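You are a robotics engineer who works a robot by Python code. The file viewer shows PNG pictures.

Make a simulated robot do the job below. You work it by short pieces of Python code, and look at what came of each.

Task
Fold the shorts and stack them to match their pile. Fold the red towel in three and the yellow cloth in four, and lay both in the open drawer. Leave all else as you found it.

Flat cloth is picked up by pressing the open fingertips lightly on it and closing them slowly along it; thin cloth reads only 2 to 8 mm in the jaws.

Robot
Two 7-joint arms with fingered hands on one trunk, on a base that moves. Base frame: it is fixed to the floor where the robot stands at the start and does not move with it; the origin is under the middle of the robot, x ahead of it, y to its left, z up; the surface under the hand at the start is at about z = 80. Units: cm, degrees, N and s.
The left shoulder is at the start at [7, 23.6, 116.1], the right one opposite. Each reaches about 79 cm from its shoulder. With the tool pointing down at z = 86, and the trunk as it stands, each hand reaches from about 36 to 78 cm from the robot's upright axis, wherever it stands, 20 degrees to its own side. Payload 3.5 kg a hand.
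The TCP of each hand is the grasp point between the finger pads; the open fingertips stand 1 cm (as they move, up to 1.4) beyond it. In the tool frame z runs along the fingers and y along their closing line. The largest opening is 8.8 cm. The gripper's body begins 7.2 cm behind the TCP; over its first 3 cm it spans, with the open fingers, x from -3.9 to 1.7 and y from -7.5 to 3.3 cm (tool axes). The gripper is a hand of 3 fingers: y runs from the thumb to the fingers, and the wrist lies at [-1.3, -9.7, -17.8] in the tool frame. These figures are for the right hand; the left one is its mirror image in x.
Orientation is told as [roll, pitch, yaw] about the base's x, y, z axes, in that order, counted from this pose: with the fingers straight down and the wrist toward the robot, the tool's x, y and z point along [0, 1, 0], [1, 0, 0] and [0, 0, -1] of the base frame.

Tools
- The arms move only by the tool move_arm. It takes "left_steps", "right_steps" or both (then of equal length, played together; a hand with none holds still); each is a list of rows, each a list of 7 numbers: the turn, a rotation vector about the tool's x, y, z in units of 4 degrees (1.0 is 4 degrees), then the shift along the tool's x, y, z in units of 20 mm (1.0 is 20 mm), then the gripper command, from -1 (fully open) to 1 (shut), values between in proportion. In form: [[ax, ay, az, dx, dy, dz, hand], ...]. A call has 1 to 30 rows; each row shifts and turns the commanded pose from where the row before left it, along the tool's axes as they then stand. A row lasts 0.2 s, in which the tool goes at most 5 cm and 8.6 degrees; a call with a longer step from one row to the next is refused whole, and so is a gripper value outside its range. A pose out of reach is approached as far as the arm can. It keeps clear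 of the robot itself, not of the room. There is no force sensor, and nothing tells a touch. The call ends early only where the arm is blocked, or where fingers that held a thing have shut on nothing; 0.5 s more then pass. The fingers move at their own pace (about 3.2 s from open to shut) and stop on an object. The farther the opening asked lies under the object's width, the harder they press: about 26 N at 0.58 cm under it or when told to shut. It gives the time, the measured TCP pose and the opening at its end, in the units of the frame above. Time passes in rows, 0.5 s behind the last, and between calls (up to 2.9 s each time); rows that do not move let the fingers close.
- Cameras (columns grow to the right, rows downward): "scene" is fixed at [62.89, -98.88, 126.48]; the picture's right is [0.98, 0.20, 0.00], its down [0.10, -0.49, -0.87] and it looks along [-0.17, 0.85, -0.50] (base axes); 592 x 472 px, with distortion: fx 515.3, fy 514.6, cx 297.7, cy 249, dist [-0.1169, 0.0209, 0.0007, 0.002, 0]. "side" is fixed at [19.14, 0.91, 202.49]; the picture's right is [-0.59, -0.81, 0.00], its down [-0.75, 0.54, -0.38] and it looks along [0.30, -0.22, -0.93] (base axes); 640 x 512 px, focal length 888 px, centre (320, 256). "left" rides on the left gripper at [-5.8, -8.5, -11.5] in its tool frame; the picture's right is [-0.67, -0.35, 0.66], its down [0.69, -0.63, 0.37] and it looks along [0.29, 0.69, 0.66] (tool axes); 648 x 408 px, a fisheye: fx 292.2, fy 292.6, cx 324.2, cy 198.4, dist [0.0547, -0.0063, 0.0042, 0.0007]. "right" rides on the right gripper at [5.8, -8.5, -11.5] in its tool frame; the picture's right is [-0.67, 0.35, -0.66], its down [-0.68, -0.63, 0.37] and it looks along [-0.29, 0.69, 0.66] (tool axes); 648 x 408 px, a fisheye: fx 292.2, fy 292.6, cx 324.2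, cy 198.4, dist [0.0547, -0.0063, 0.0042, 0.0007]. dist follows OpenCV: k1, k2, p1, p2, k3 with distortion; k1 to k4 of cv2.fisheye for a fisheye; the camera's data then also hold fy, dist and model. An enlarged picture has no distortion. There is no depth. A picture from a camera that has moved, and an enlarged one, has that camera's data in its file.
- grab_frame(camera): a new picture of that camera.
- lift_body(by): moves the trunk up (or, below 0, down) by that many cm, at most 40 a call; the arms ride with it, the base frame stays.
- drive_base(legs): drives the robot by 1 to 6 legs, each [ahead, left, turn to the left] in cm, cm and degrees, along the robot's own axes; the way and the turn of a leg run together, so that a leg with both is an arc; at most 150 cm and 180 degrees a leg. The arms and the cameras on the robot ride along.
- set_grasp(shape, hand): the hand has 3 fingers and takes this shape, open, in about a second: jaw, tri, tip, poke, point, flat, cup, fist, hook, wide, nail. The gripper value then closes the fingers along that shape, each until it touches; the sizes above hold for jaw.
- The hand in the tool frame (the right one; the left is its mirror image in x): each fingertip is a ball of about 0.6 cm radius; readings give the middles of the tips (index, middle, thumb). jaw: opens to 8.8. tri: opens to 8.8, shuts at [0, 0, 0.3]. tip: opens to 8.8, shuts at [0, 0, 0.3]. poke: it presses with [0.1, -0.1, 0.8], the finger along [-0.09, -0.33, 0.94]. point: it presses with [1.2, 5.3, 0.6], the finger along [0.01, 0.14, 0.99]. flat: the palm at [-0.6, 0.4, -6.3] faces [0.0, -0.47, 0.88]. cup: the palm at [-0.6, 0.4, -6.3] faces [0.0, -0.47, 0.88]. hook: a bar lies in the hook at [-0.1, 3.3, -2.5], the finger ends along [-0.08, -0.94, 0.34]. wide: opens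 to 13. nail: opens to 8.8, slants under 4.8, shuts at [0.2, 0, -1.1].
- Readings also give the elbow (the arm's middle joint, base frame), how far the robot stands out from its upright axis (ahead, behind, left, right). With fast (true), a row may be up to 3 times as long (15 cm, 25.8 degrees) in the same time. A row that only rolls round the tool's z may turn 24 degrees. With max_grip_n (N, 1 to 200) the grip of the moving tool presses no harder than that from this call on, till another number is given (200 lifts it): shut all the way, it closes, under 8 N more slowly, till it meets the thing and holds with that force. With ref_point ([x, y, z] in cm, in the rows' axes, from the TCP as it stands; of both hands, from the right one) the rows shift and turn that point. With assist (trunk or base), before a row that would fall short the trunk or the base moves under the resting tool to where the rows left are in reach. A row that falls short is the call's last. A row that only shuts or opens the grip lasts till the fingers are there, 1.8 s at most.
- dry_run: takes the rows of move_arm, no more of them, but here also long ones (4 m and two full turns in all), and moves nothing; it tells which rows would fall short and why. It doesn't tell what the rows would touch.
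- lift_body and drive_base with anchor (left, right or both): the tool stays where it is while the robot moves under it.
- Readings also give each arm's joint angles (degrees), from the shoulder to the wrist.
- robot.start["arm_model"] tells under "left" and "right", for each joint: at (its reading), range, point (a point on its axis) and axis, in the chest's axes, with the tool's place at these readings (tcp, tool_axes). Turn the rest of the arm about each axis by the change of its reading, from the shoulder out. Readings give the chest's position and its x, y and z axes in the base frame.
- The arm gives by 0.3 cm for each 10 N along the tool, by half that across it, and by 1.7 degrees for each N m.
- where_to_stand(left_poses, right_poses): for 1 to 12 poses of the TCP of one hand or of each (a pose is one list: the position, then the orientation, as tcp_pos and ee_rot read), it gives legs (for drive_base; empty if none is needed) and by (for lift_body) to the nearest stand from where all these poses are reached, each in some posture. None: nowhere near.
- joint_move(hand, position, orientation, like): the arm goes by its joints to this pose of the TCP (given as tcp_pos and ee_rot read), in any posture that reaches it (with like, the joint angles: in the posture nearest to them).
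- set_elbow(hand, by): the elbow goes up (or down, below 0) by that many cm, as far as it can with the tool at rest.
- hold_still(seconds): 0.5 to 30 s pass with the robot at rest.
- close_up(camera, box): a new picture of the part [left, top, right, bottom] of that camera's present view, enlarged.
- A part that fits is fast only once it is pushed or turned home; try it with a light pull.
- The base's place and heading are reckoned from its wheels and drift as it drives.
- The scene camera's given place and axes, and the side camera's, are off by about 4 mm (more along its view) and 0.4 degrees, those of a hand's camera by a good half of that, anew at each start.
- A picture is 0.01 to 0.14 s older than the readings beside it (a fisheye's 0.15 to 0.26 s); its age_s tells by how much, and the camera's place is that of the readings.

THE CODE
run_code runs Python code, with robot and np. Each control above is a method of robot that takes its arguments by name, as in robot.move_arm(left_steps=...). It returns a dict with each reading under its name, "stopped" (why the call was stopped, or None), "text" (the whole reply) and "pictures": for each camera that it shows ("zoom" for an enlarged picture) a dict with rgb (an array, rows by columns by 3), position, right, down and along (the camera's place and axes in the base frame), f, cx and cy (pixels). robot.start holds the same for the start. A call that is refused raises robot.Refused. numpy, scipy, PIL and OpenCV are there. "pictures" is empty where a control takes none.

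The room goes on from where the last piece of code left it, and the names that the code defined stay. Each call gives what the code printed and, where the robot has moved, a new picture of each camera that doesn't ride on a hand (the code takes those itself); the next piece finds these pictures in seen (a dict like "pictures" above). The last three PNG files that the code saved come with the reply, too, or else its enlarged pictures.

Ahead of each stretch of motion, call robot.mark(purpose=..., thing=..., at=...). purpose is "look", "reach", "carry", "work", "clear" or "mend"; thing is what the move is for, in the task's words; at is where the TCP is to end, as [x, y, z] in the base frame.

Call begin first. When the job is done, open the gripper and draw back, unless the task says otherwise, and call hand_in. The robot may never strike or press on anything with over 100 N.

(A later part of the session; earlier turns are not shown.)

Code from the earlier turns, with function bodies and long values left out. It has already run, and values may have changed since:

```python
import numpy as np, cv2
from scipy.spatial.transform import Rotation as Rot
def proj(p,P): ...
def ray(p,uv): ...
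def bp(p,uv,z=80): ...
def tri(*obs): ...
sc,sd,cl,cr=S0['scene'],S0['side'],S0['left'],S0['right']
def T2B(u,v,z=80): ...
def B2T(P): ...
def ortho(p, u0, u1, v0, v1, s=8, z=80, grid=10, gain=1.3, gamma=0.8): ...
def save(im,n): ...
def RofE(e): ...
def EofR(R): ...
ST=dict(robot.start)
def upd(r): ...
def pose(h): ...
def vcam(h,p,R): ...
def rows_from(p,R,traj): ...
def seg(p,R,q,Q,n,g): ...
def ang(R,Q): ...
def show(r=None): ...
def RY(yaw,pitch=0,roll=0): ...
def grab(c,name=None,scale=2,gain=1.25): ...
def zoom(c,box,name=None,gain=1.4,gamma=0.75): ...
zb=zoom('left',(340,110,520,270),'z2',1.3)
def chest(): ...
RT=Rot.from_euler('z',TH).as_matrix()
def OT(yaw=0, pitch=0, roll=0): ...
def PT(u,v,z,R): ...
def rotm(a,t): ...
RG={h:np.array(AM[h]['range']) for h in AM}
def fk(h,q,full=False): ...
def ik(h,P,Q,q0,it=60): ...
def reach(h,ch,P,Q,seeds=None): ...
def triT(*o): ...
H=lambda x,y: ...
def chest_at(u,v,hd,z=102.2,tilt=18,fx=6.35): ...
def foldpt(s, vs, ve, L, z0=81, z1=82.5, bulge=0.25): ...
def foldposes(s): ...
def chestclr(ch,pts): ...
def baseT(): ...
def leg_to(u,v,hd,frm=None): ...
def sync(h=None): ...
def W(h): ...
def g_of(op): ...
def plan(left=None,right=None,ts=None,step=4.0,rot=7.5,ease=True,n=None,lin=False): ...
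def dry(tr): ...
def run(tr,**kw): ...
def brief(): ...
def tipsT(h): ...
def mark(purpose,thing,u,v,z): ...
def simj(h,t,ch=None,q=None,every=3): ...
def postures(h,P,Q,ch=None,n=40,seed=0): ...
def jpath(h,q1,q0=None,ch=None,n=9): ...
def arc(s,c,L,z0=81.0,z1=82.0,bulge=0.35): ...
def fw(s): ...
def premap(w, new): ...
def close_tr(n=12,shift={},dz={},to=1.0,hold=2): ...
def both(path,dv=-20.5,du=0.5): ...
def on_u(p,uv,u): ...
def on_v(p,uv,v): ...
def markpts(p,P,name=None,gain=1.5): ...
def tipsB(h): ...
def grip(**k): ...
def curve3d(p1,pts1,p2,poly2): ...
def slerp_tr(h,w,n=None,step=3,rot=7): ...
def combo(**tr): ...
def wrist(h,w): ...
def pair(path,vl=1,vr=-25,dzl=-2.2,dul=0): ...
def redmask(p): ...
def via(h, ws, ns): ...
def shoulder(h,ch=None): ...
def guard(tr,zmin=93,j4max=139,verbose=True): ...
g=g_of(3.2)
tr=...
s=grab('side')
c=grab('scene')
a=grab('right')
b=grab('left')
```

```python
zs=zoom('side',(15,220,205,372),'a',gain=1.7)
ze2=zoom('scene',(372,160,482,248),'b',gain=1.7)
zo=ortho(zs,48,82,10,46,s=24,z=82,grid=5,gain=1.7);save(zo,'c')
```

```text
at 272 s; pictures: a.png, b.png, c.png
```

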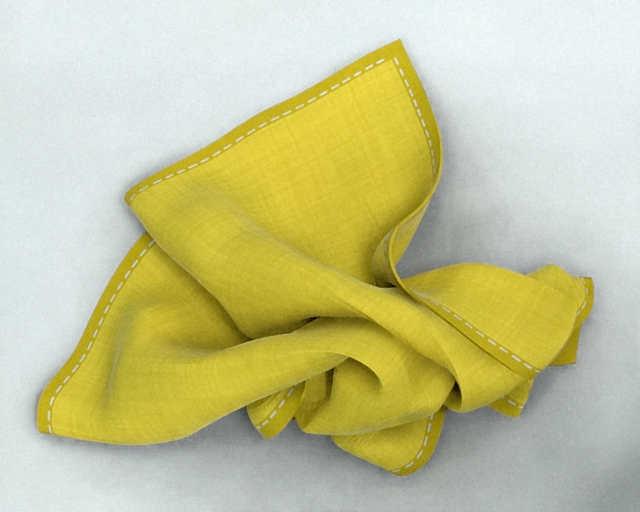

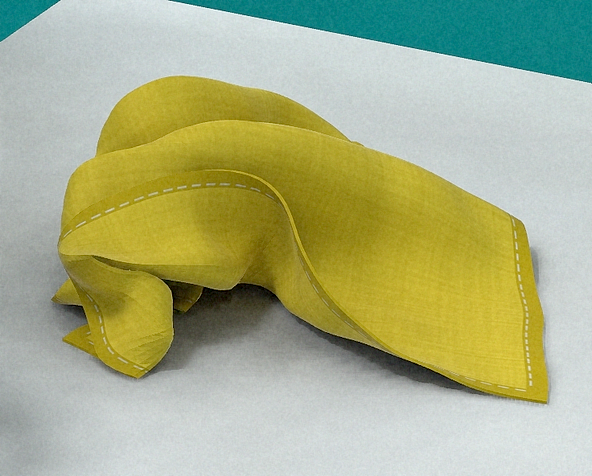

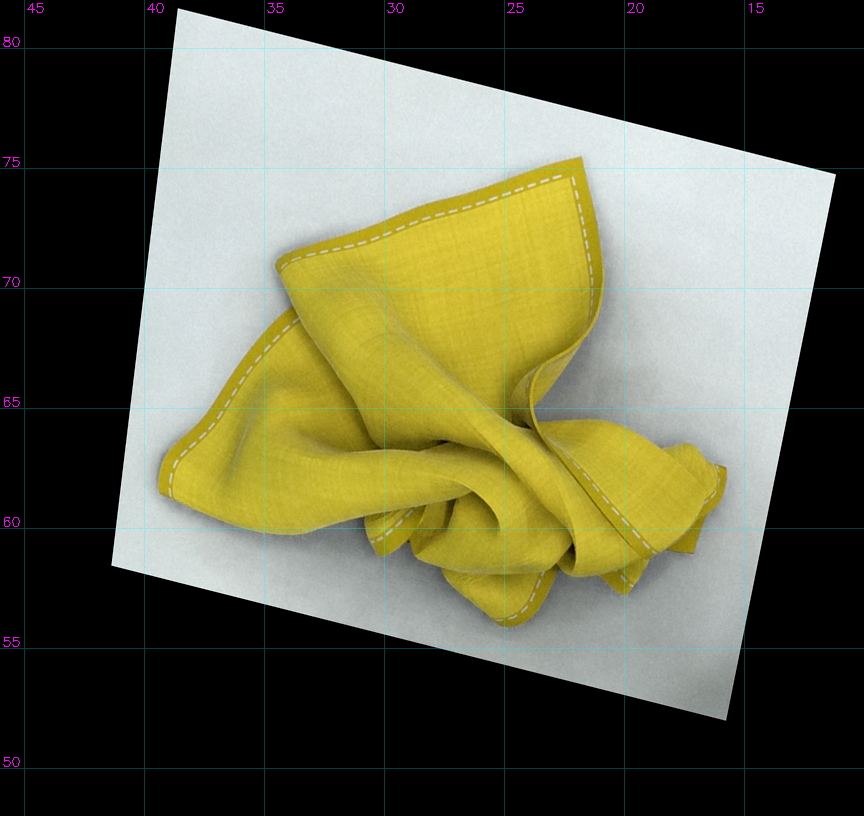

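```python
zb1=zoom('side',(140,285,205,340),'a',gain=1.8)
zb2=zoom('scene',(378,195,422,233),'b',gain=2.0)
print(zb1['rgb'].shape,zb2['rgb'].shape)
def show(p,name,gain=1.4):
    save(np.clip(255*((p['rgb']/255.)**0.75)*gain,0,255).astype(np.uint8),name)
show(zb,'c')
```

```text
(512, 640, 3) (476, 592, 3)
at 272 s; pictures: a.png, b.png, c.png
```

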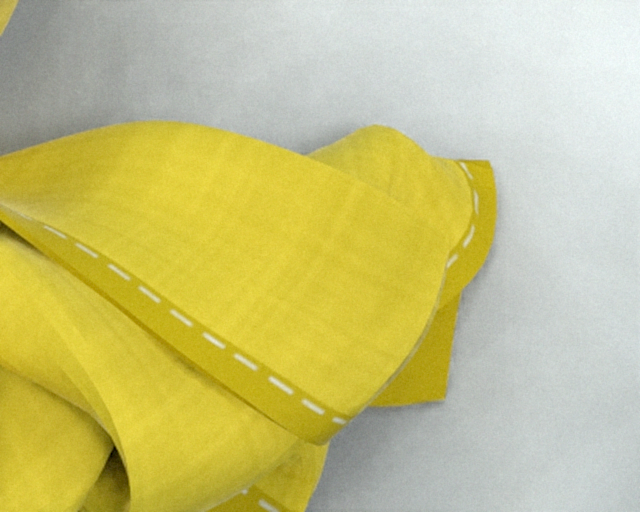

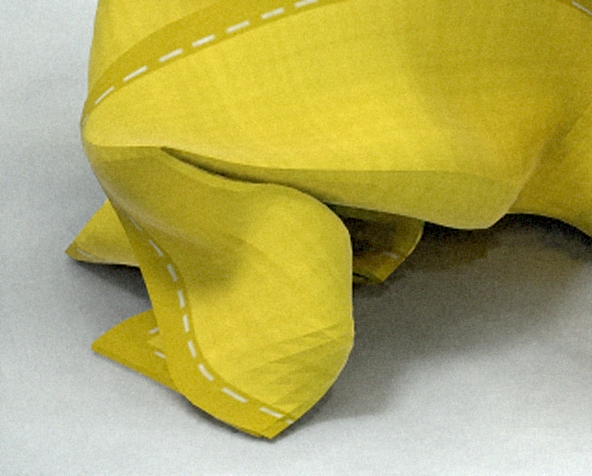

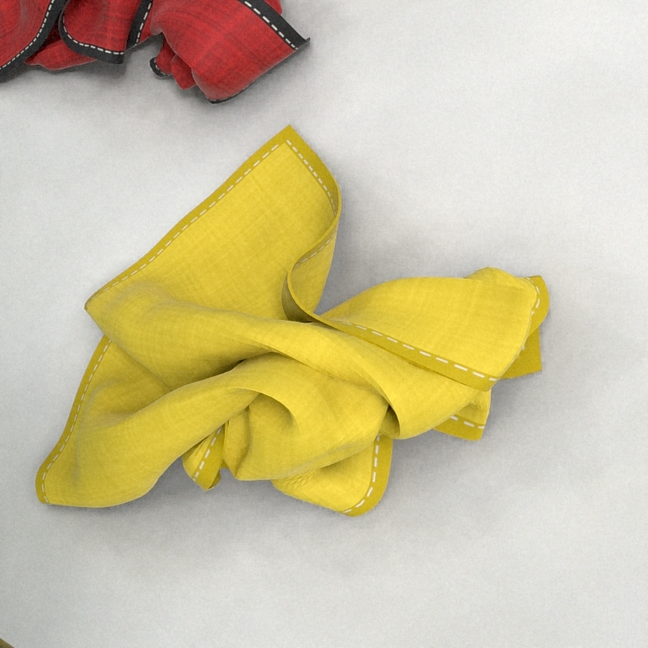

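```python
print('B',triT((zb1,(445,402)),(zb2,(92,347))),'fold',triT((zb1,(490,160)),(zb2,(275,440))))
print('A',triT((zs,(401,39)),(ze2,(549,402))))
c=grab('scene','a');s=grab('side')
print('side corner floor',B2T(bp(s,[(0,505),(10,500),(0,511)],0)).round())
zz=zoom('scene',(0,100,200,330),'b',gain=1.6)
zz2=zoom('side',(0,440,140,511),'c',gain=2)
print(baseT(),{k:v for k,v in ST.items() if 'stands' in k or 'out' in k})
```

```text
B ([59.7, 17.3, 79.8], [0.08, 0.08]) fold ([63.4, 15.9, 79.9], [0.1, 0.1])
A ([76.6, 22.0, 80.0], [0.16, 0.16])
side corner floor [[57. 71.  0.]
 [57. 69.  0.]
 [56. 71.  0.]]
[16.22  1.21 -0.3 ] {'stands out': [44.0, 26.0, 47.0, 49.0], "right joints allow a turn about the tool's z of": [40.0, -230.0], "left joints allow a turn about the tool's z of": [240.0, -60.0]}
at 272 s; pictures: a.png, b.png, c.png
```

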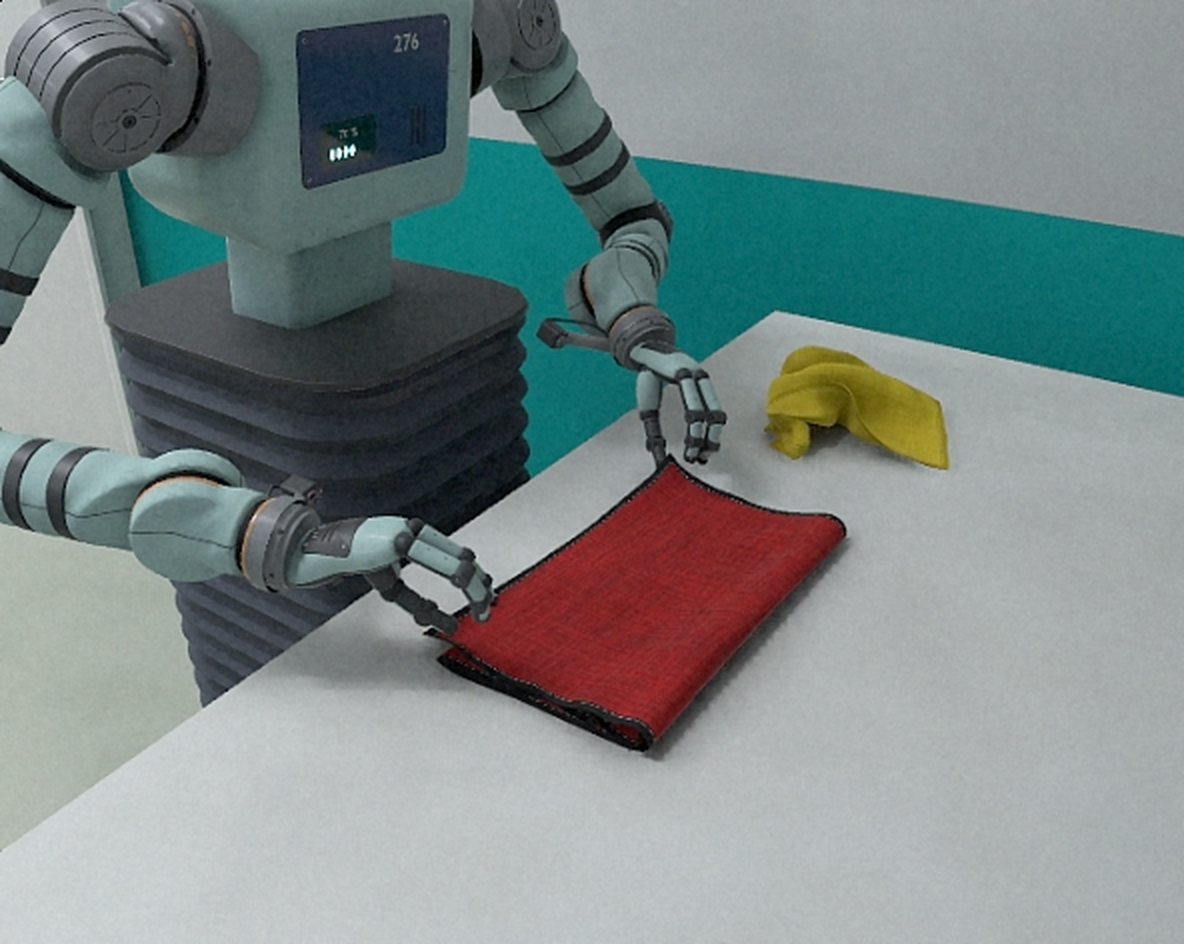

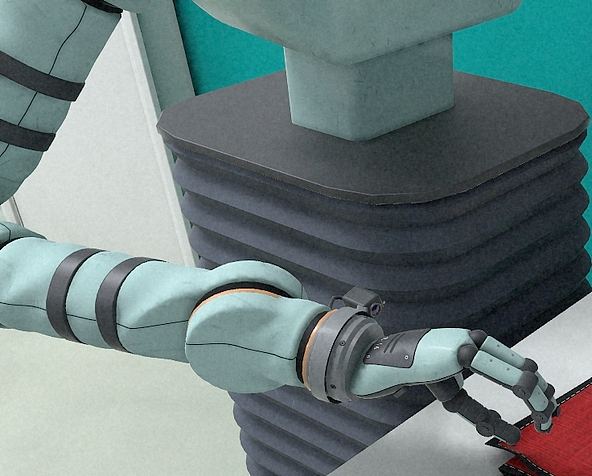

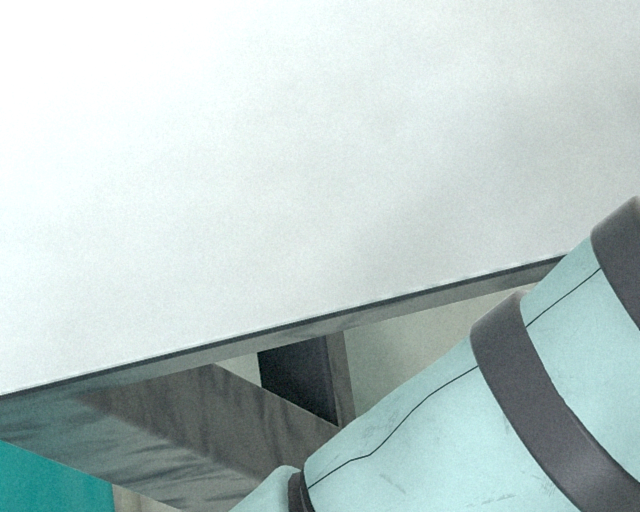

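```python
for z in (0,8): print(z,B2T(bp(zz2,[(113,487),(116,510),(260,352),(337,424),(345,335),(355,420)],z)).round(1))
print('door foot',B2T(bp(zz,[(0,222),(20,228)],0)).round(),B2T(bp(sc,[(0,197),(40,218),(75,237)],0)).round())
show(sc,'a',1.2)
```

```text
0 [[55.3 65.6  0. ]
 [54.2 65.6  0. ]
 [59.9 57.9  0. ]
 [55.6 54.7  0. ]
 [59.7 53.7  0. ]
 [55.6 53.8  0. ]]
8 [[53.8 63.3  8. ]
 [52.7 63.3  8. ]
 [58.2 55.9  8. ]
 [54.1 52.9  8. ]
 [58.  51.9  8. ]
 [54.1 52.   8. ]]
door foot [[-214.   53.    0.]
 [-205.   54.    0.]] [[-217.   68.    0.]
 [-167.   65.    0.]
 [-129.   62.   -0.]]
at 272 s; pictures: a.png
```

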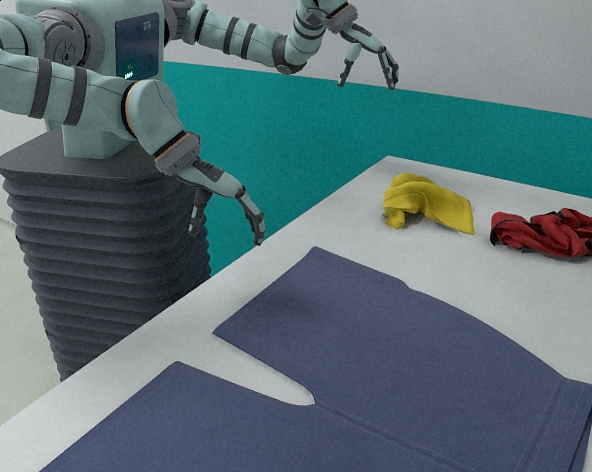

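```python
ch=chest();b=baseT();print(B2T(ch[0]),Rot.from_matrix(RT.T@ch[1]).as_euler('xyz',degrees=True).round(1),b)
def chest_move(u,v,hd):
    ch=chest();b=baseT();Rz=Rot.from_euler('z',hd-b[2],degrees=True).as_matrix()
    return T2B(u,v,0)+Rz@(ch[0]-T2B(b[0],b[1],0)),Rz@ch[1]
def simw(h,ws,ch,q,w0,show=True):
    q=np.array(q,float);prev=w0
    for w in ws:
        n=int(max(np.linalg.norm(np.array(w[:3])-prev[:3])/3,np.abs(np.array(w[3:6])-prev[3:6]).max()/6))+1
        vm=-99;zl=999;j4=0;em=0
        for t in np.arange(1,n+1)/n:
            x=np.array(prev[:6])*(1-t)+np.array(w[:6])*t
            q,e,pts=ik(h,ch[1].T@(T2B(*x[:3])-ch[0]),ch[1].T@OT(*x[3:6]),q);el=B2T(pts[3]@ch[1].T+ch[0])
            vm=max(vm,el[1]);j4=max(j4,q[3]);em=max(em,e)
            if el[0]>35: zl=min(zl,el[2])
        if show: print(h[0],np.round(w[:6]).astype(int),'q',q.round().astype(int),'elb',el.round().astype(int),'vmax %.0f zl %.0f j4 %.0f e %.1f'%(vm,zl,j4,em))
        prev=np.array(w[:6],float)
    return q
def postmap(w,new):
    b=baseT();a=np.radians(new[2]-b[2]);d=np.array(w[:2])-b[:2]
    q=np.array(new[:2])+np.array([[np.cos(a),-np.sin(a)],[np.sin(a),np.cos(a)]])@d
    return (q[0],q[1],w[2],w[3]+new[2]-b[2],*w[4:])
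new=np.array([15.5,6,22.]);chn=chest_move(*new)
Lret=[(55.5,7,85,-12,-24,-20),(61,10,94,-10,-10,-10)];Rret=[(56,-27.5,87,6,-34,16),(66,-22,94,30,-10,6)]
qL=simw('left',Lret,ch,ST['left_joint angles'],W('left')[:6]);qR=simw('right',Rret,ch,ST['right_joint angles'],W('right')[:6])
l0=np.array(postmap(Lret[-1],new));r0=np.array(postmap(Rret[-1],new));print(l0,r0)
Rw=[(75,21,88,110,-5,0),(75,21,81,110,-5,0),(78,15,97,80,-5,10),(66,12,112,20,-5,15),(54,12.5,116,0,-5,15),(71,12.5,98,0,0,15),(54,12.5,83,0,-25,15),(60,10,93,20,-5,5),(69,43.5,90,90,-10,0),(69,43.5,81,90,-5,0),(69,28,97,90,-5,0),(69,12.5,83,90,0,0)]
Lw=[(59,18,88,45,-5,0),(59,18,81,45,-5,0),(60,30,100,30,-5,-20),(60,43,112,10,-5,-25),(54,43.5,116,0,-5,-25),(71,43.5,98,0,0,-25),(54,43.5,83,0,-25,-25),(56,44,93,-30,-5,-5),(56,43.5,88,-80,0,0),(56,43.5,81,-90,0,0),(56,28,97,-90,5,0),(56,12.5,83,-90,10,0)]
simw('right',Rw,chn,qR,r0);simw('left',Lw,chn,qL,l0)
```

```text
[ 17.12   0.98 116.88] [ 0.   6.8 -0.3] [16.22  1.21 -0.3 ]
l [ 56   7  85 -12 -24 -20] q [ 18  43 -51 130   6 -60  88] elb [30 43 94] vmax 43 zl 999 j4 130 e 0.0
l [ 61  10  94 -10 -10 -10] q [  41   43  -40  131   55 -100   93] elb [40 42 99] vmax 43 zl 97 j4 134 e 0.0
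r [ 56 -28  87   6 -34  16] q [-18  42   0 127  48 -25  18] elb [ 12 -43  96] vmax -42 zl 999 j4 127 e 0.0
r [ 66 -22  94  30 -10   6] q [ 30  60 -20 115  82 -67  31] elb [ 34 -47 104] vmax -45 zl 999 j4 127 e 0.0
[ 53.6   31.12  94.    12.3  -10.   -10.  ] [ 70.36   3.41  94.    52.3  -10.     6.  ]
r [ 75  21  88 110  -5   0] q [ 68  23 -34  43 115 -90 -45] elb [ 58  -7 106] vmax -7 zl 103 j4 110 e 0.0
r [ 75  21  81 110  -5   0] q [ 69  16 -33  23 113 -85 -62] elb [ 56  -3 106] vmax -3 zl 105 j4 39 e 0.0
r [78 15 97 80 -5 10] q [ 66  40 -34  64 115 -86  -7] elb [ 59 -16 108] vmax -7 zl 105 j4 64 e 0.0
r [ 66  12 112  20  -5  15] q [ 79  66 -45 123  95 -99 110] elb [ 59 -25 120] vmax -18 zl 108 j4 123 e 0.0
r [ 54  12 116   0  -5  15] q [ 114   61  -66  137  123 -124  170] elb [ 57 -18 132] vmax -18 zl 121 j4 137 e 0.0
r [71 12 98  0  0 15] q [ 71  57 -60 114  75 -98 128] elb [ 59 -22 114] vmax -19 zl 114 j4 137 e 0.0
r [ 54  12  83   0 -25  15] q [  46   35  -87  126   30 -138  168] elb [ 53 -18  97] vmax -18 zl 97 j4 130 e 0.0
r [60 10 93 20 -5  5] q [ 73  61 -77 136  62 -98 131] elb [ 59 -24 114] vmax -19 zl 101 j4 137 e 0.0
r [ 69  44  90  90 -10   0] q [ 90  -8 -59   8 125 -53 -46] elb [ 52   7 111] vmax 7 zl 111 j4 131 e 1.7
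r [69 44 81 90 -5  0] q [ 80  -9 -62   8 118 -46 -46] elb [ 51   6 106] vmax 6 zl 106 j4 8 e 5.4
r [69 28 97 90 -5  0] q [ 93   4  -2   8  80 -90 -33] elb [ 55   5 117] vmax 8 zl 108 j4 8 e 7.1
r [69 12 83 90  0  0] q [ 73  14   3   8  80 -94 -52] elb [ 57  -3 108] vmax 4 zl 108 j4 8 e 10.1
l [59 18 88 45 -5  0] q [  47   -4  -49   94   46 -149  137] elb [32 31 94] vmax 50 zl 999 j4 129 e 0.0
l [59 18 81 45 -5  0] q [  48    1  -60   87   42 -132  138] elb [32 33 94] vmax 33 zl 999 j4 92 e 0.0
l [ 60  30 100  30  -5 -20] q [  51   30  -33  120   65 -118  113] elb [ 30  48 100] vmax 48 zl 999 j4 120 e 0.0
l [ 60  43 112  10  -5 -25] q [  57   46   -9  103  100 -105   71] elb [ 27  55 107] vmax 55 zl 999 j4 120 e 0.0
l [ 54  44 116   0  -5 -25] q [  56   55   -4  106  119 -110   68] elb [ 24  57 110] vmax 57 zl 999 j4 106 e 0.0
l [ 71  44  98   0   0 -25] q [ 63  26 -10  61  86 -92  30] elb [ 34  47 105] vmax 56 zl 999 j4 104 e 0.0
l [ 54  44  83   0 -25 -25] q [ 11  22   3  99  86 -63  -8] elb [12 42 89] vmax 48 zl 999 j4 99 e 0.0
l [ 56  44  93 -30  -5  -5] q [ 37  41 -12  99  99 -94   9] elb [21 53 99] vmax 53 zl 999 j4 101 e 0.0
l [ 56  44  88 -80   0   0] q [  49   36  -20   74  122 -118  -34] elb [ 27  51 101] vmax 53 zl 999 j4 96 e 0.0
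l [ 56  44  81 -90   0   0] q [  49   29  -21   60  117 -120  -52] elb [29 48 99] vmax 50 zl 999 j4 70 e 0.0
l [ 56  28  97 -90   5   0] q [  62   30  -34   92  127 -120  -10] elb [ 34  48 104] vmax 49 zl 999 j4 92 e 0.0
l [ 56  12  83 -90  10   0] q [  53    5  -45   80   92 -106  -15] elb [34 35 97] vmax 46 zl 999 j4 92 e 0.0
at 272 s; pictures: none, as the robot has not moved
```

```python
def S(a,b,z,yaw=0,pitch=0,roll=0,g=None,C=(63,28),phi=15):
    f=np.radians(phi);e2=np.array([np.cos(f),np.sin(f)]);e1=np.array([-np.sin(f),np.cos(f)]);p=np.array(C)+a*e2+b*e1
    return (p[0],p[1],z,yaw+phi,pitch,roll)+(() if g is None else (g,))
new=np.array([15.7,8,23.]);chn=chest_move(*new)
rr=premap((73,16,92,95,-5,-5),new);ll=premap((54,30,96,20,-8,-10),new);print(np.round(rr,1),np.round(ll,1))
Lret=[(55.5,7,85,-12,-24,-20),ll];Rret=[(56,-27.5,87,6,-34,16),(63,-24,92,30,-15,5),rr]
qL=simw('left',Lret,ch,ST['left_joint angles'],W('left')[:6]);qR=simw('right',Rret,ch,ST['right_joint angles'],W('right')[:6])
l0=np.array(postmap(Lret[-1],new));r0=np.array(postmap(Rret[-1],new))
Rw=[(75,21,86,108,-5,-5),(75,21,81,108,-5,-5),(78,15,97,80,-5,5),S(2,-15.5,112,15,-10,15),S(-9,-15.5,115,8,-10,15),S(8.5,-15.5,98,5,-5,15),S(-8.5,-15.5,83,5,-25,15),S(-4,-18,93,25,-5,5),S(6.5,15.5,90,75,-10,0),S(6.5,15.5,81,85,-5,0),S(6.5,0,97,85,-5,0),S(6.5,-15.5,83,85,-10,0)]
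Lw=[(59,18,88,30,-5,-10),(59,18,81,30,-5,-10),(60,30,100,25,-5,-15),S(2,15.5,112,0,-10,-20),S(-9,15.5,115,0,-10,-20),S(8.5,15.5,98,0,-5,-20),S(-8.5,15.5,83,0,-25,-20),S(-8,17,93,-30,-5,-5),S(-6.5,15.5,88,-80,0,0),S(-6.5,15.5,81,-90,0,0),S(-6.5,0,97,-90,5,0),S(-6.5,-15.5,83,-90,10,0)]
simw('right',Rw,chn,qR,r0);simw('left',Lw,chn,qL,l0)
```

```text
[ 72.  -14.1  92.   71.7  -5.   -5. ] [ 60.1   6.3  96.   -3.3  -8.  -10. ]
l [ 56   7  85 -12 -24 -20] q [ 18  43 -51 130   6 -60  88] elb [30 43 94] vmax 43 zl 999 j4 130 e 0.0
l [ 60   6  96  -3  -8 -10] q [  40   24  -35  130   58 -127  102] elb [41 33 94] vmax 42 zl 94 j4 134 e 0.0
r [ 56 -28  87   6 -34  16] q [-18  42   0 127  48 -25  18] elb [ 12 -43  96] vmax -42 zl 999 j4 127 e 0.0
r [ 63 -24  92  30 -15   5] q [ 17  64 -15 120  76 -54  25] elb [ 29 -49 103] vmax -45 zl 999 j4 127 e 0.0
r [ 72 -14  92  72  -5  -5] q [ 53  46 -36  87 105 -76 -18] elb [ 44 -40 105] vmax -40 zl 104 j4 116 e 0.0
r [ 75  21  86 108  -5  -5] q [ 60  31 -37  59 111 -80 -44] elb [ 58 -10 103] vmax -10 zl 103 j4 79 e 0.0
r [ 75  21  81 108  -5  -5] q [ 58  27 -37  50 109 -77 -53] elb [ 57  -8 102] vmax -8 zl 102 j4 55 e 0.0
r [78 15 97 80 -5  5] q [ 62  47 -36  74 113 -80  -6] elb [ 59 -17 109] vmax -10 zl 103 j4 74 e 0.0
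r [ 69  14 112  30 -10  15] q [ 71  70 -40 120  90 -84  88] elb [ 58 -25 118] vmax -19 zl 109 j4 120 e 0.0
r [ 58  11 115  23 -10  15] q [  80   76  -38  142  103 -103  121] elb [ 57 -26 123] vmax -26 zl 119 j4 142 e 0.0
r [75 15 98 20 -5 15] q [ 59  56 -45 106  69 -80  89] elb [ 58 -21 109] vmax -21 zl 109 j4 140 e 0.0
r [ 59  11  83  20 -25  15] q [ 19  51 -56 130  -3 -74 112] elb [ 46 -29  97] vmax -23 zl 97 j4 130 e 0.0
r [64 10 93 40 -5  5] q [ 51  70 -53 131  61 -71  83] elb [ 55 -28 111] vmax -28 zl 100 j4 134 e 0.0
r [ 65  45  90  90 -10   0] q [ 80   6 -58  40 100 -50 -17] elb [ 54   6 109] vmax 6 zl 108 j4 127 e 0.0
r [ 65  45  81 100  -5   0] q [ 80  -9 -59   8 120 -54 -53] elb [ 51   9 106] vmax 11 zl 106 j4 30 e 3.1
r [ 69  30  97 100  -5   0] q [ 92   6  -2   8  86 -97 -39] elb [ 56   7 117] vmax 11 zl 108 j4 8 e 6.0
r [ 73  15  83 100 -10   0] q [ 70  19   3   8  95 -98 -67] elb [ 58  -3 108] vmax 6 zl 108 j4 8 e 7.0
l [ 59  18  88  30  -5 -10] q [  45    4  -53  104   38 -123  117] elb [31 37 94] vmax 45 zl 999 j4 127 e 0.0
l [ 59  18  81  30  -5 -10] q [  44    8  -61   97   30 -108  118] elb [30 39 93] vmax 39 zl 999 j4 102 e 0.0
l [ 60  30 100  25  -5 -15] q [  51   21  -31  118   65 -126  107] elb [31 46 98] vmax 46 zl 999 j4 118 e 0.0
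l [ 61  43 112  15 -10 -20] q [  57   36   -7  108   87 -115   77] elb [ 30  53 104] vmax 53 zl 999 j4 118 e 0.0
l [ 50  41 115  15 -10 -20] q [  54   51   -4  131  107 -123  100] elb [ 24  58 108] vmax 58 zl 999 j4 131 e 0.0
l [ 67  45  98  15  -5 -20] q [ 50  23  -7  89  66 -96  52] elb [30 48 99] vmax 57 zl 999 j4 128 e 0.0
l [ 51  41  83  15 -25 -20] q [ -1  21 -10 119  41 -49  24] elb [ 6 41 88] vmax 48 zl 999 j4 119 e 0.0
l [ 51  42  93 -15  -5  -5] q [ 28  46 -15 121  84 -90  35] elb [16 55 98] vmax 55 zl 999 j4 123 e 0.0
l [ 53  41  88 -65   0   0] q [  40   40  -24   96  112 -101  -18] elb [22 54 99] vmax 55 zl 999 j4 118 e 0.0
l [ 53  41  81 -75   0   0] q [  38   34  -25   84  110 -103  -36] elb [23 52 96] vmax 53 zl 999 j4 92 e 0.0
l [ 57  26  97 -75   5   0] q [  63   28  -38   96  114 -108    3] elb [ 34  49 104] vmax 52 zl 999 j4 97 e 0.0
l [ 61  11  83 -75  10   0] q [ 62  -1 -49  66  85 -91  -9] elb [ 37  35 100] vmax 47 zl 100 j4 94 e 0.0
at 272 s; pictures: none, as the robot has not moved
```

```python
def guard(tr,zmin=92,j4max=139,verbose=True,vmax=57.5,wmin=88.5):
    ch=chest();ok=True
    for h,t in tr.items():
        q=np.array(ST[h+'_joint angles']);lo=1e9;j4=0;em=0;wl=1e9;vm=-999;lim=999
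        for i,(P,Q,g) in enumerate(t):
            q,e,pts=ik(h,ch[1].T@(P-ch[0]),ch[1].T@Q,q);el=B2T(pts[3]@ch[1].T+ch[0]);w=B2T(pts[5]@ch[1].T+ch[0])
            if el[0]>35: lo=min(lo,el[2])
            if w[0]>35: wl=min(wl,w[2])
            j4=max(j4,q[3]);em=max(em,e);vm=max(vm,el[1],w[1]);lim=min(lim,(q-RG[h][:,0]).min(),(RG[h][:,1]-q).min())
        good=lo>=zmin and j4<=j4max and em<1 and wl>=wmin and vm<=vmax
        if verbose or not good: print(h,'elbow low %.0f wrist low %.0f vmax %.0f j4 %.0f lim %.0f err %.1f'%(min(lo,999),min(wl,999),vm,j4,lim,em),'end',q.round(),el.round(),'OK' if good else 'BAD')
        ok&=good
    return ok
g=g_of(3.2);g2=g_of(6.5)
ll=premap((55,31,96,18,-6,-12),new)
tr=plan(left=[(55.5,7.2,85,-12,-24,-20,g),(57.5,8,90,-8,-15,-16,g),(*ll,g2)],right=[(56,-27.5,87,6,-34,16,g),(63,-24,92,30,-15,5,g_of(4.5)),(*rr,g2)],step=3.5)
if guard(tr) and dry(tr):
    mark('clear','red towel',*rr[:3])
    r=run(tr);brief()
    s=grab('side');c=grab('scene')
    save(np.hstack([ortho(s,45,85,-35,15,s=12,z=81.5),ortho(c,45,85,-35,15,s=12,z=81.5)]),'b')
    print(leg_to(*new))
```

```text
left elbow low 95 wrist low 94 vmax 43 j4 135 lim 9 err 0.0 end [  45.   32.  -37.  128.   63. -116.  102.] [43. 36. 98.] OK
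right elbow low 104 wrist low 92 vmax -25 j4 130 lim 14 err 0.0 end [ 53.  45. -35.  87. 105. -77. -17.] [ 44. -39. 104.] OK
12 rows: every row is in reach
left cmd [ 61.4   6.8  96.   -5.3  -6.  -12.   -0.5] err [-0.02  0.07 -0.01] 0.2 open 6.71 J [  44   33  -37  129   63 -117  103] elb [43. 37. 98.]
right cmd [ 72.  -14.1  92.   71.7  -5.   -5.   -0.5] err [-0.03  0.06 -0.09] 0.4 open 6.59 J [ 52  45 -33  88 103 -78 -15] elb [ 44. -40. 104.]
[0.83, 6.81, 23.3]
at 275 s; pictures: scene, side, b.png
```

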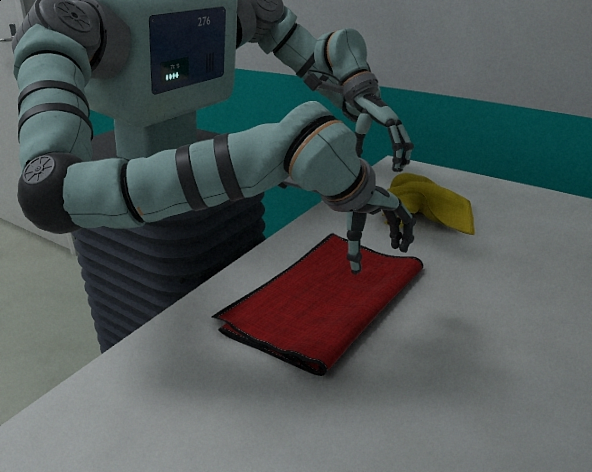

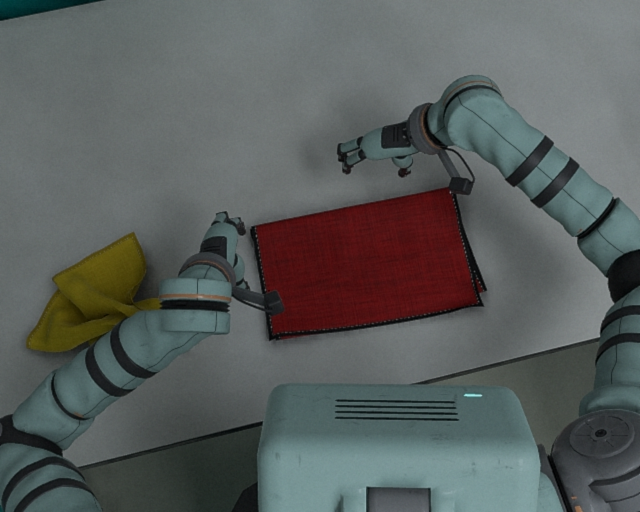

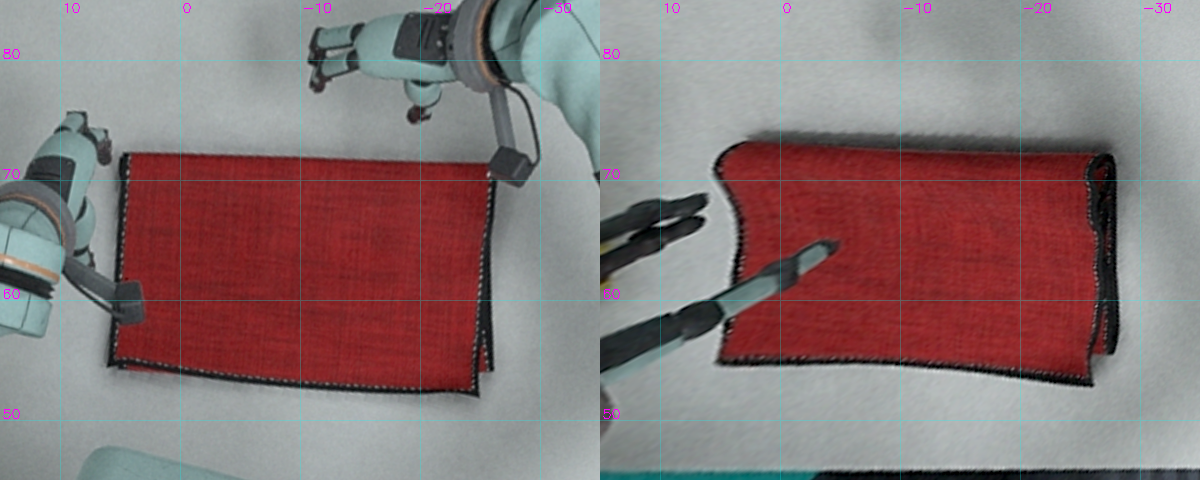

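```python
mark('reach','yellow cloth',73,16,92)
r=upd(robot.drive_base(legs=[leg_to(15.5,8,23)]));print(r['stopped']);sync();brief();print(baseT())
a=grab('right','a')
s=grab('side');c=grab('scene')
zr=zoom('right',(200,100,420,320),'b')
print(tipsT('right'),tipsT('left'))
```

```text
None
left cmd [ 54.9  30.6  96.   17.5  -6.  -12.2  -0.5] err [0. 0. 0.] 0.0 open 6.71 J [  44   33  -37  129   63 -117  103] elb [26. 51. 98.]
right cmd [72.8 15.4 91.9 94.8 -4.7 -4.8 -0.5] err [0. 0. 0.] 0.0 open 6.59 J [ 52  45 -33  88 104 -79 -16] elb [ 57. -19. 104.]
[15.73  7.78 22.5 ]
[[72.01 19.25 91.85]
 [73.38 19.23 91.95]
 [73.08 11.52 91.25]] [[58.7  31.19 96.19]
 [58.39 32.58 95.89]
 [51.12 29.26 95.28]]
at 277 s; pictures: scene, side, a.png, b.png
```

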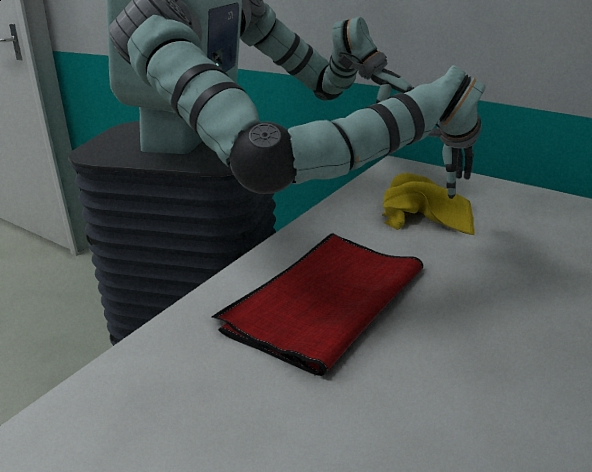

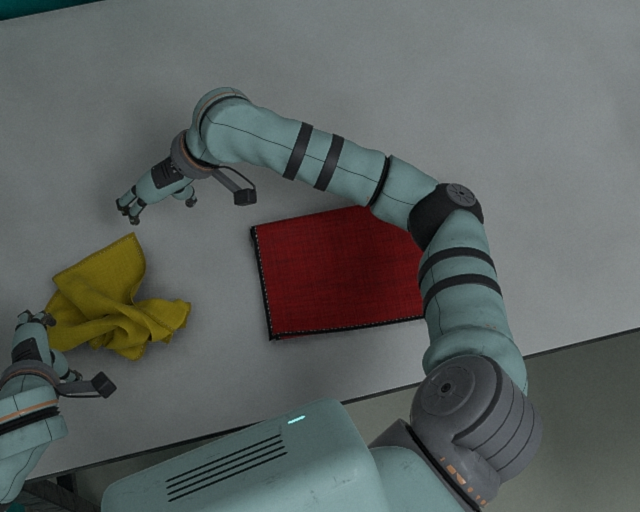

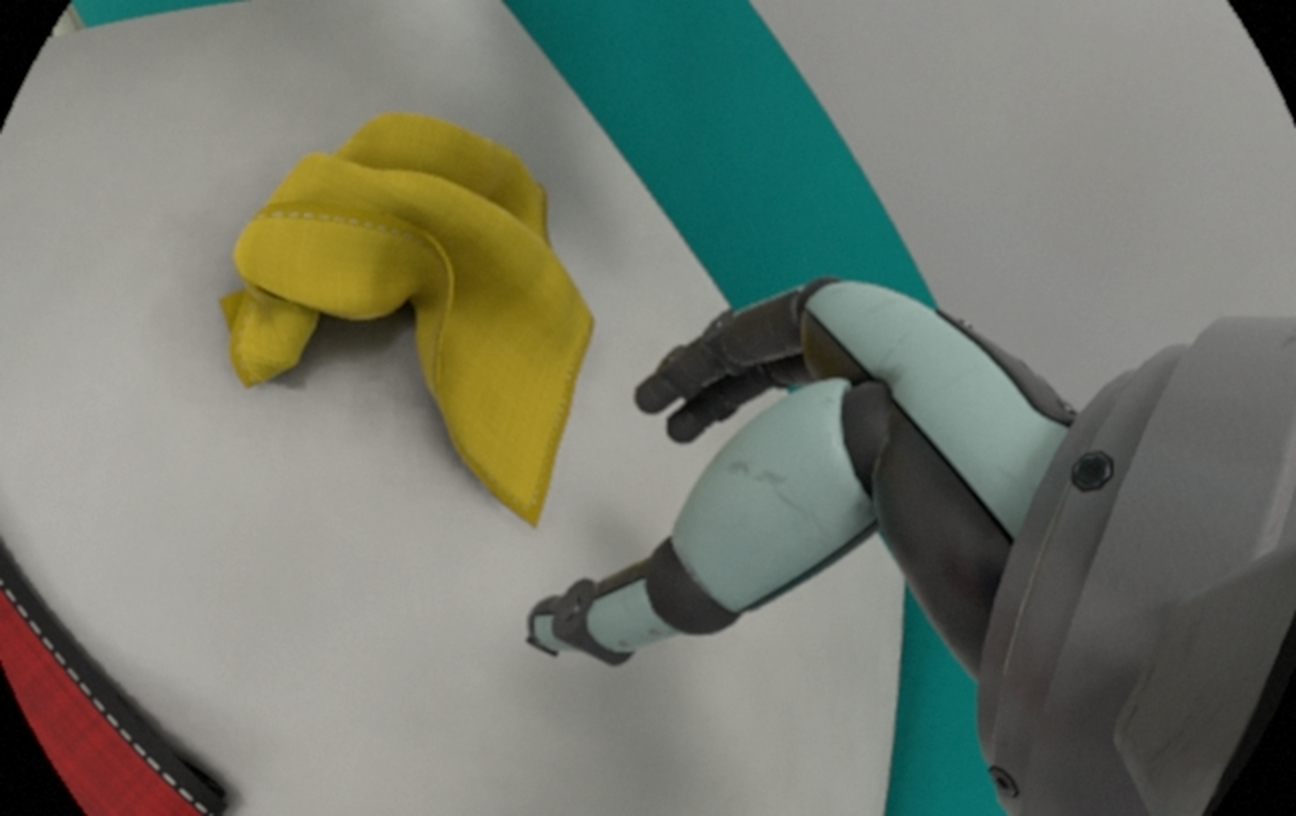

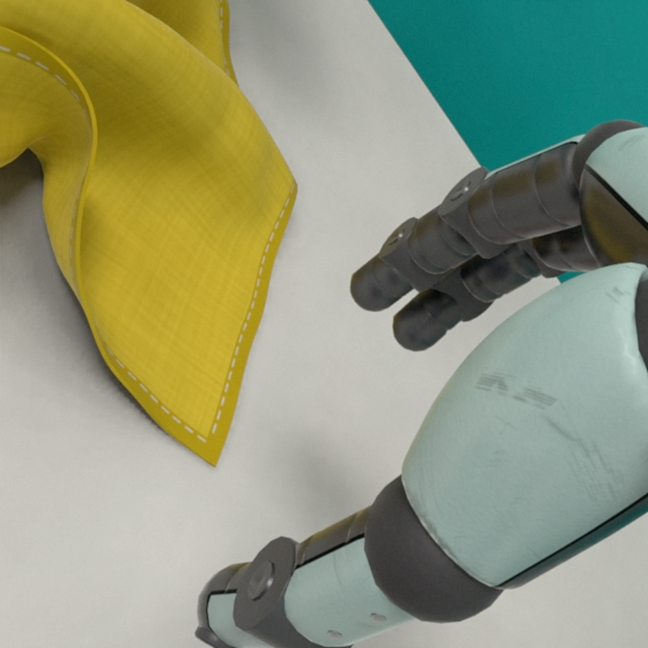

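```python
print('A',B2T(bp(zr,[(216,466),(165,428),(115,375),(243,370),(262,300)],80.25)).round(2))
print('B',B2T(bp(a,[H(220,299),H(249,387)],80.25)).round(2))
print('A fixed',B2T(bp(zs,[(401,39),(420,85),(437,130),(350,62),(300,92)],80.25)).round(2),B2T(bp(zb1,[(445,402),(490,160)],80.25)).round(2))
print('red',B2T(bp(a,[H(226,800)],81.2)).round(2))
```

```text
A [[75.94 21.2  80.25]
 [73.63 20.73 80.25]
 [71.17 20.7  80.25]
 [74.62 25.01 80.25]
 [73.47 28.26 80.25]]
B [[59.38 16.47 80.25]
 [62.95 15.17 80.25]]
A fixed [[76.27 21.91 80.25]
 [73.87 21.47 80.25]
 [71.56 21.11 80.25]
 [75.73 24.3  80.25]
 [74.84 26.68 80.25]] [[59.45 17.23 80.25]
 [63.17 15.8  80.25]]
red [[71.99  4.18 81.2 ]]
at 277 s; pictures: none, as the robot has not moved
```

```python
g=g_of(5.6)
tr=plan(right=[(74.1,20.6,85,107,-3,-4,g),(74.1,21.0,81.6,108,-2,-3,g)],step=2.5)
tr['right']+=[(T2B(74.1,21.0,z),OT(108,-2,-3),g) for z in (81.1,80.85)]
if guard(tr) and dry(tr):
    mark('reach','yellow cloth',74.1,21,80.9)
    r=run(tr);brief();print(tipsT('right'))
    zr=zoom('right',(210,130,380,300),'a')
    z2=zoom('scene',(420,180,500,250),'b',gain=1.7)
```

```text
right elbow low 102 wrist low 98 vmax 11 j4 83 lim 48 err 0.0 end [ 59.  25. -36.  50. 106. -80. -48.] [ 56.  -8. 102.] OK
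8 rows: every row is in reach
left cmd [ 54.9  30.6  96.   17.5  -6.  -12.2  -0.5] err [-0.03 -0.04  0.01] 0.0 open 6.71 J [  44   33  -37  129   63 -117  103] elb [26. 51. 98.]
right cmd [ 74.1  21.   80.8 108.   -2.   -3.   -0.3] err [ 0.05 -0.01  0.19] 0.3 open 5.62 J [ 58  25 -36  52 106 -80 -46] elb [ 56.  -8. 102.]
[[72.65 24.06 80.73]
 [74.   24.56 80.88]
 [75.24 17.66 80.67]]
at 279 s; pictures: scene, side, a.png, b.png
```

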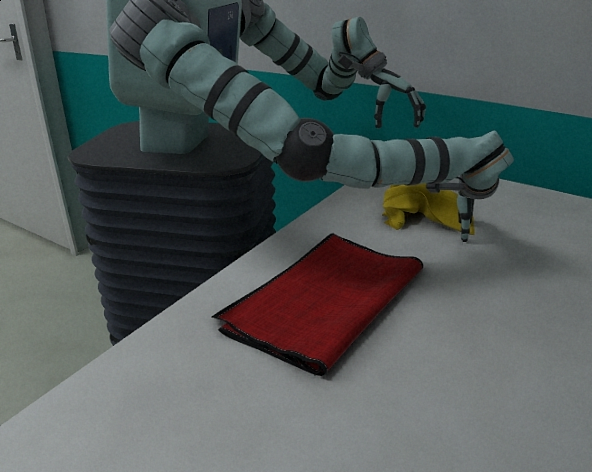

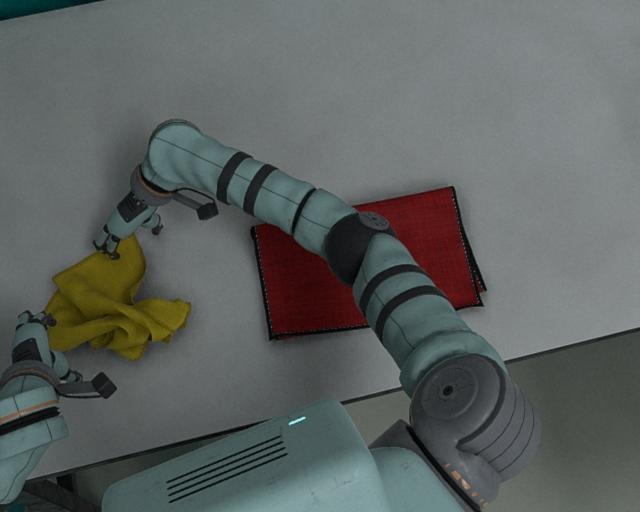

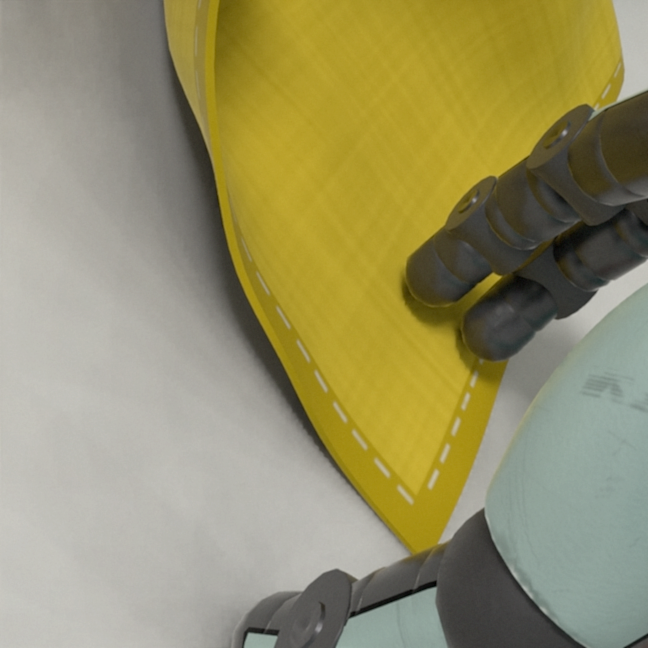

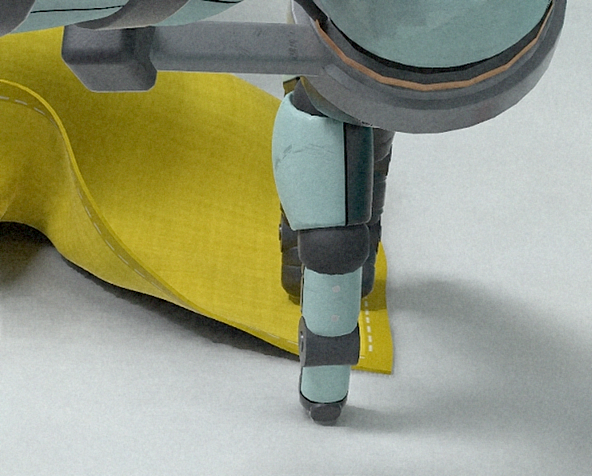

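```python
mark('reach','yellow cloth',73.8,22,80.6)
r=run(close_tr(12,shift={'right':1.0},dz={'right':-0.3}));brief();print(tipsT('right'))
zr=zoom('right',(230,160,370,300),'a')
z2=zoom('scene',(420,180,500,250),'b',gain=1.7)
```

```text
left cmd [ 54.9  30.6  96.   17.5  -6.  -12.2  -0.5] err [-0.07 -0.08  0.05] 0.1 open 6.71 J [  44   33  -37  129   63 -116  103] elb [26. 51. 98.]
right cmd [ 73.8  22.   80.6 108.   -2.   -3.    1. ] err [-0.04 -0.09  0.31] 0.1 open 0.55 J [ 59  24 -37  51 105 -80 -47] elb [ 56.  -8. 102.]
[[72.94 22.28 80.67]
 [74.38 22.78 80.87]
 [73.8  22.07 80.93]]
at 283 s; pictures: scene, side, a.png, b.png
```

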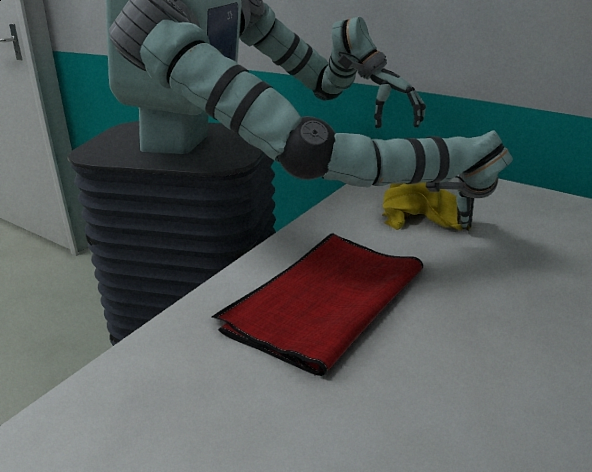

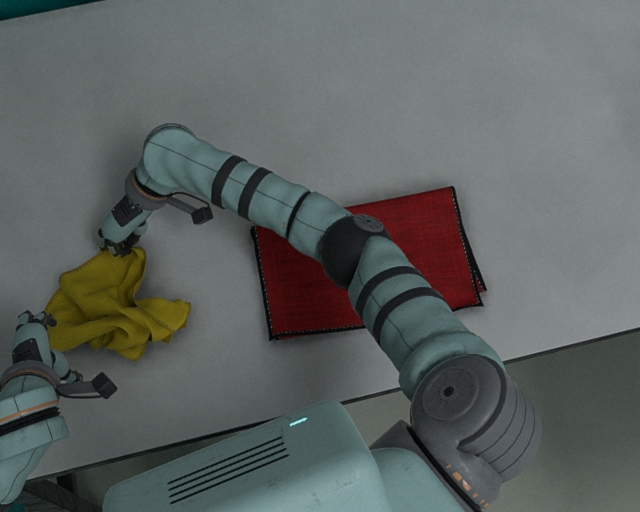

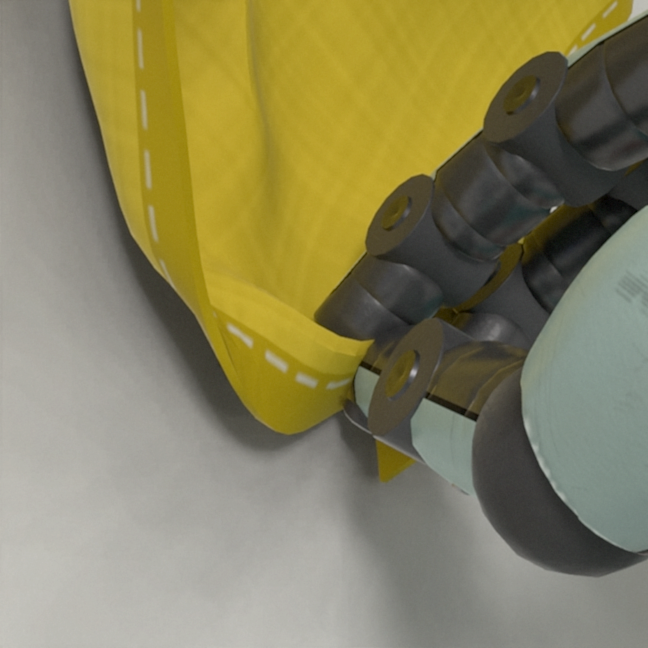

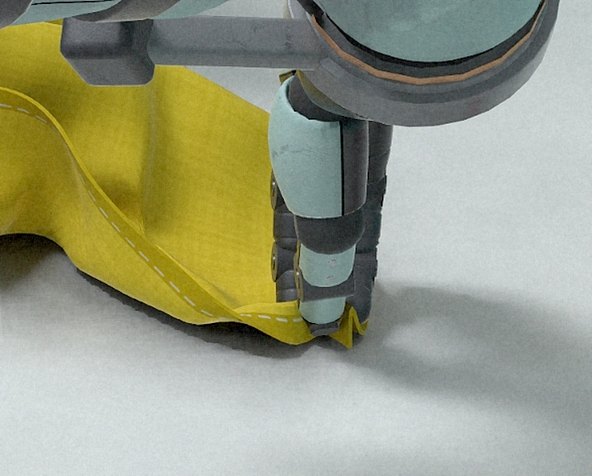

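```python
tr=plan(right=[(74.2,21,85,106,-2,-2,1),(76,16,100,80,-5,5,1)],step=2.5)
if guard(tr) and dry(tr):
    mark('carry','yellow cloth',76,16,100)
    r=run(tr);brief()
    a=grab('right','a');b=grab('left','b')
    z2=zoom('scene',(360,100,520,250),'c',gain=1.7)
```

```text
right elbow low 102 wrist low 99 vmax 12 j4 79 lim 47 err 0.0 end [ 63.  47. -34.  79. 112. -84.   1.] [ 59. -17. 109.] OK
10 rows: every row is in reach
left cmd [ 54.9  30.6  96.   17.5  -6.  -12.2  -0.5] err [ 0.03 -0.08  0.01] 0.0 open 6.71 J [  44   33  -37  129   63 -117  103] elb [26. 51. 98.]
right cmd [ 76.  16. 100.  80.  -5.   5.   1.] err [ 0.09 -0.11  0.05] 0.4 open 0.16 J [ 63  47 -33  81 111 -84   2] elb [ 59. -17. 109.]
at 286 s; pictures: scene, side, a.png, b.png, c.png
```

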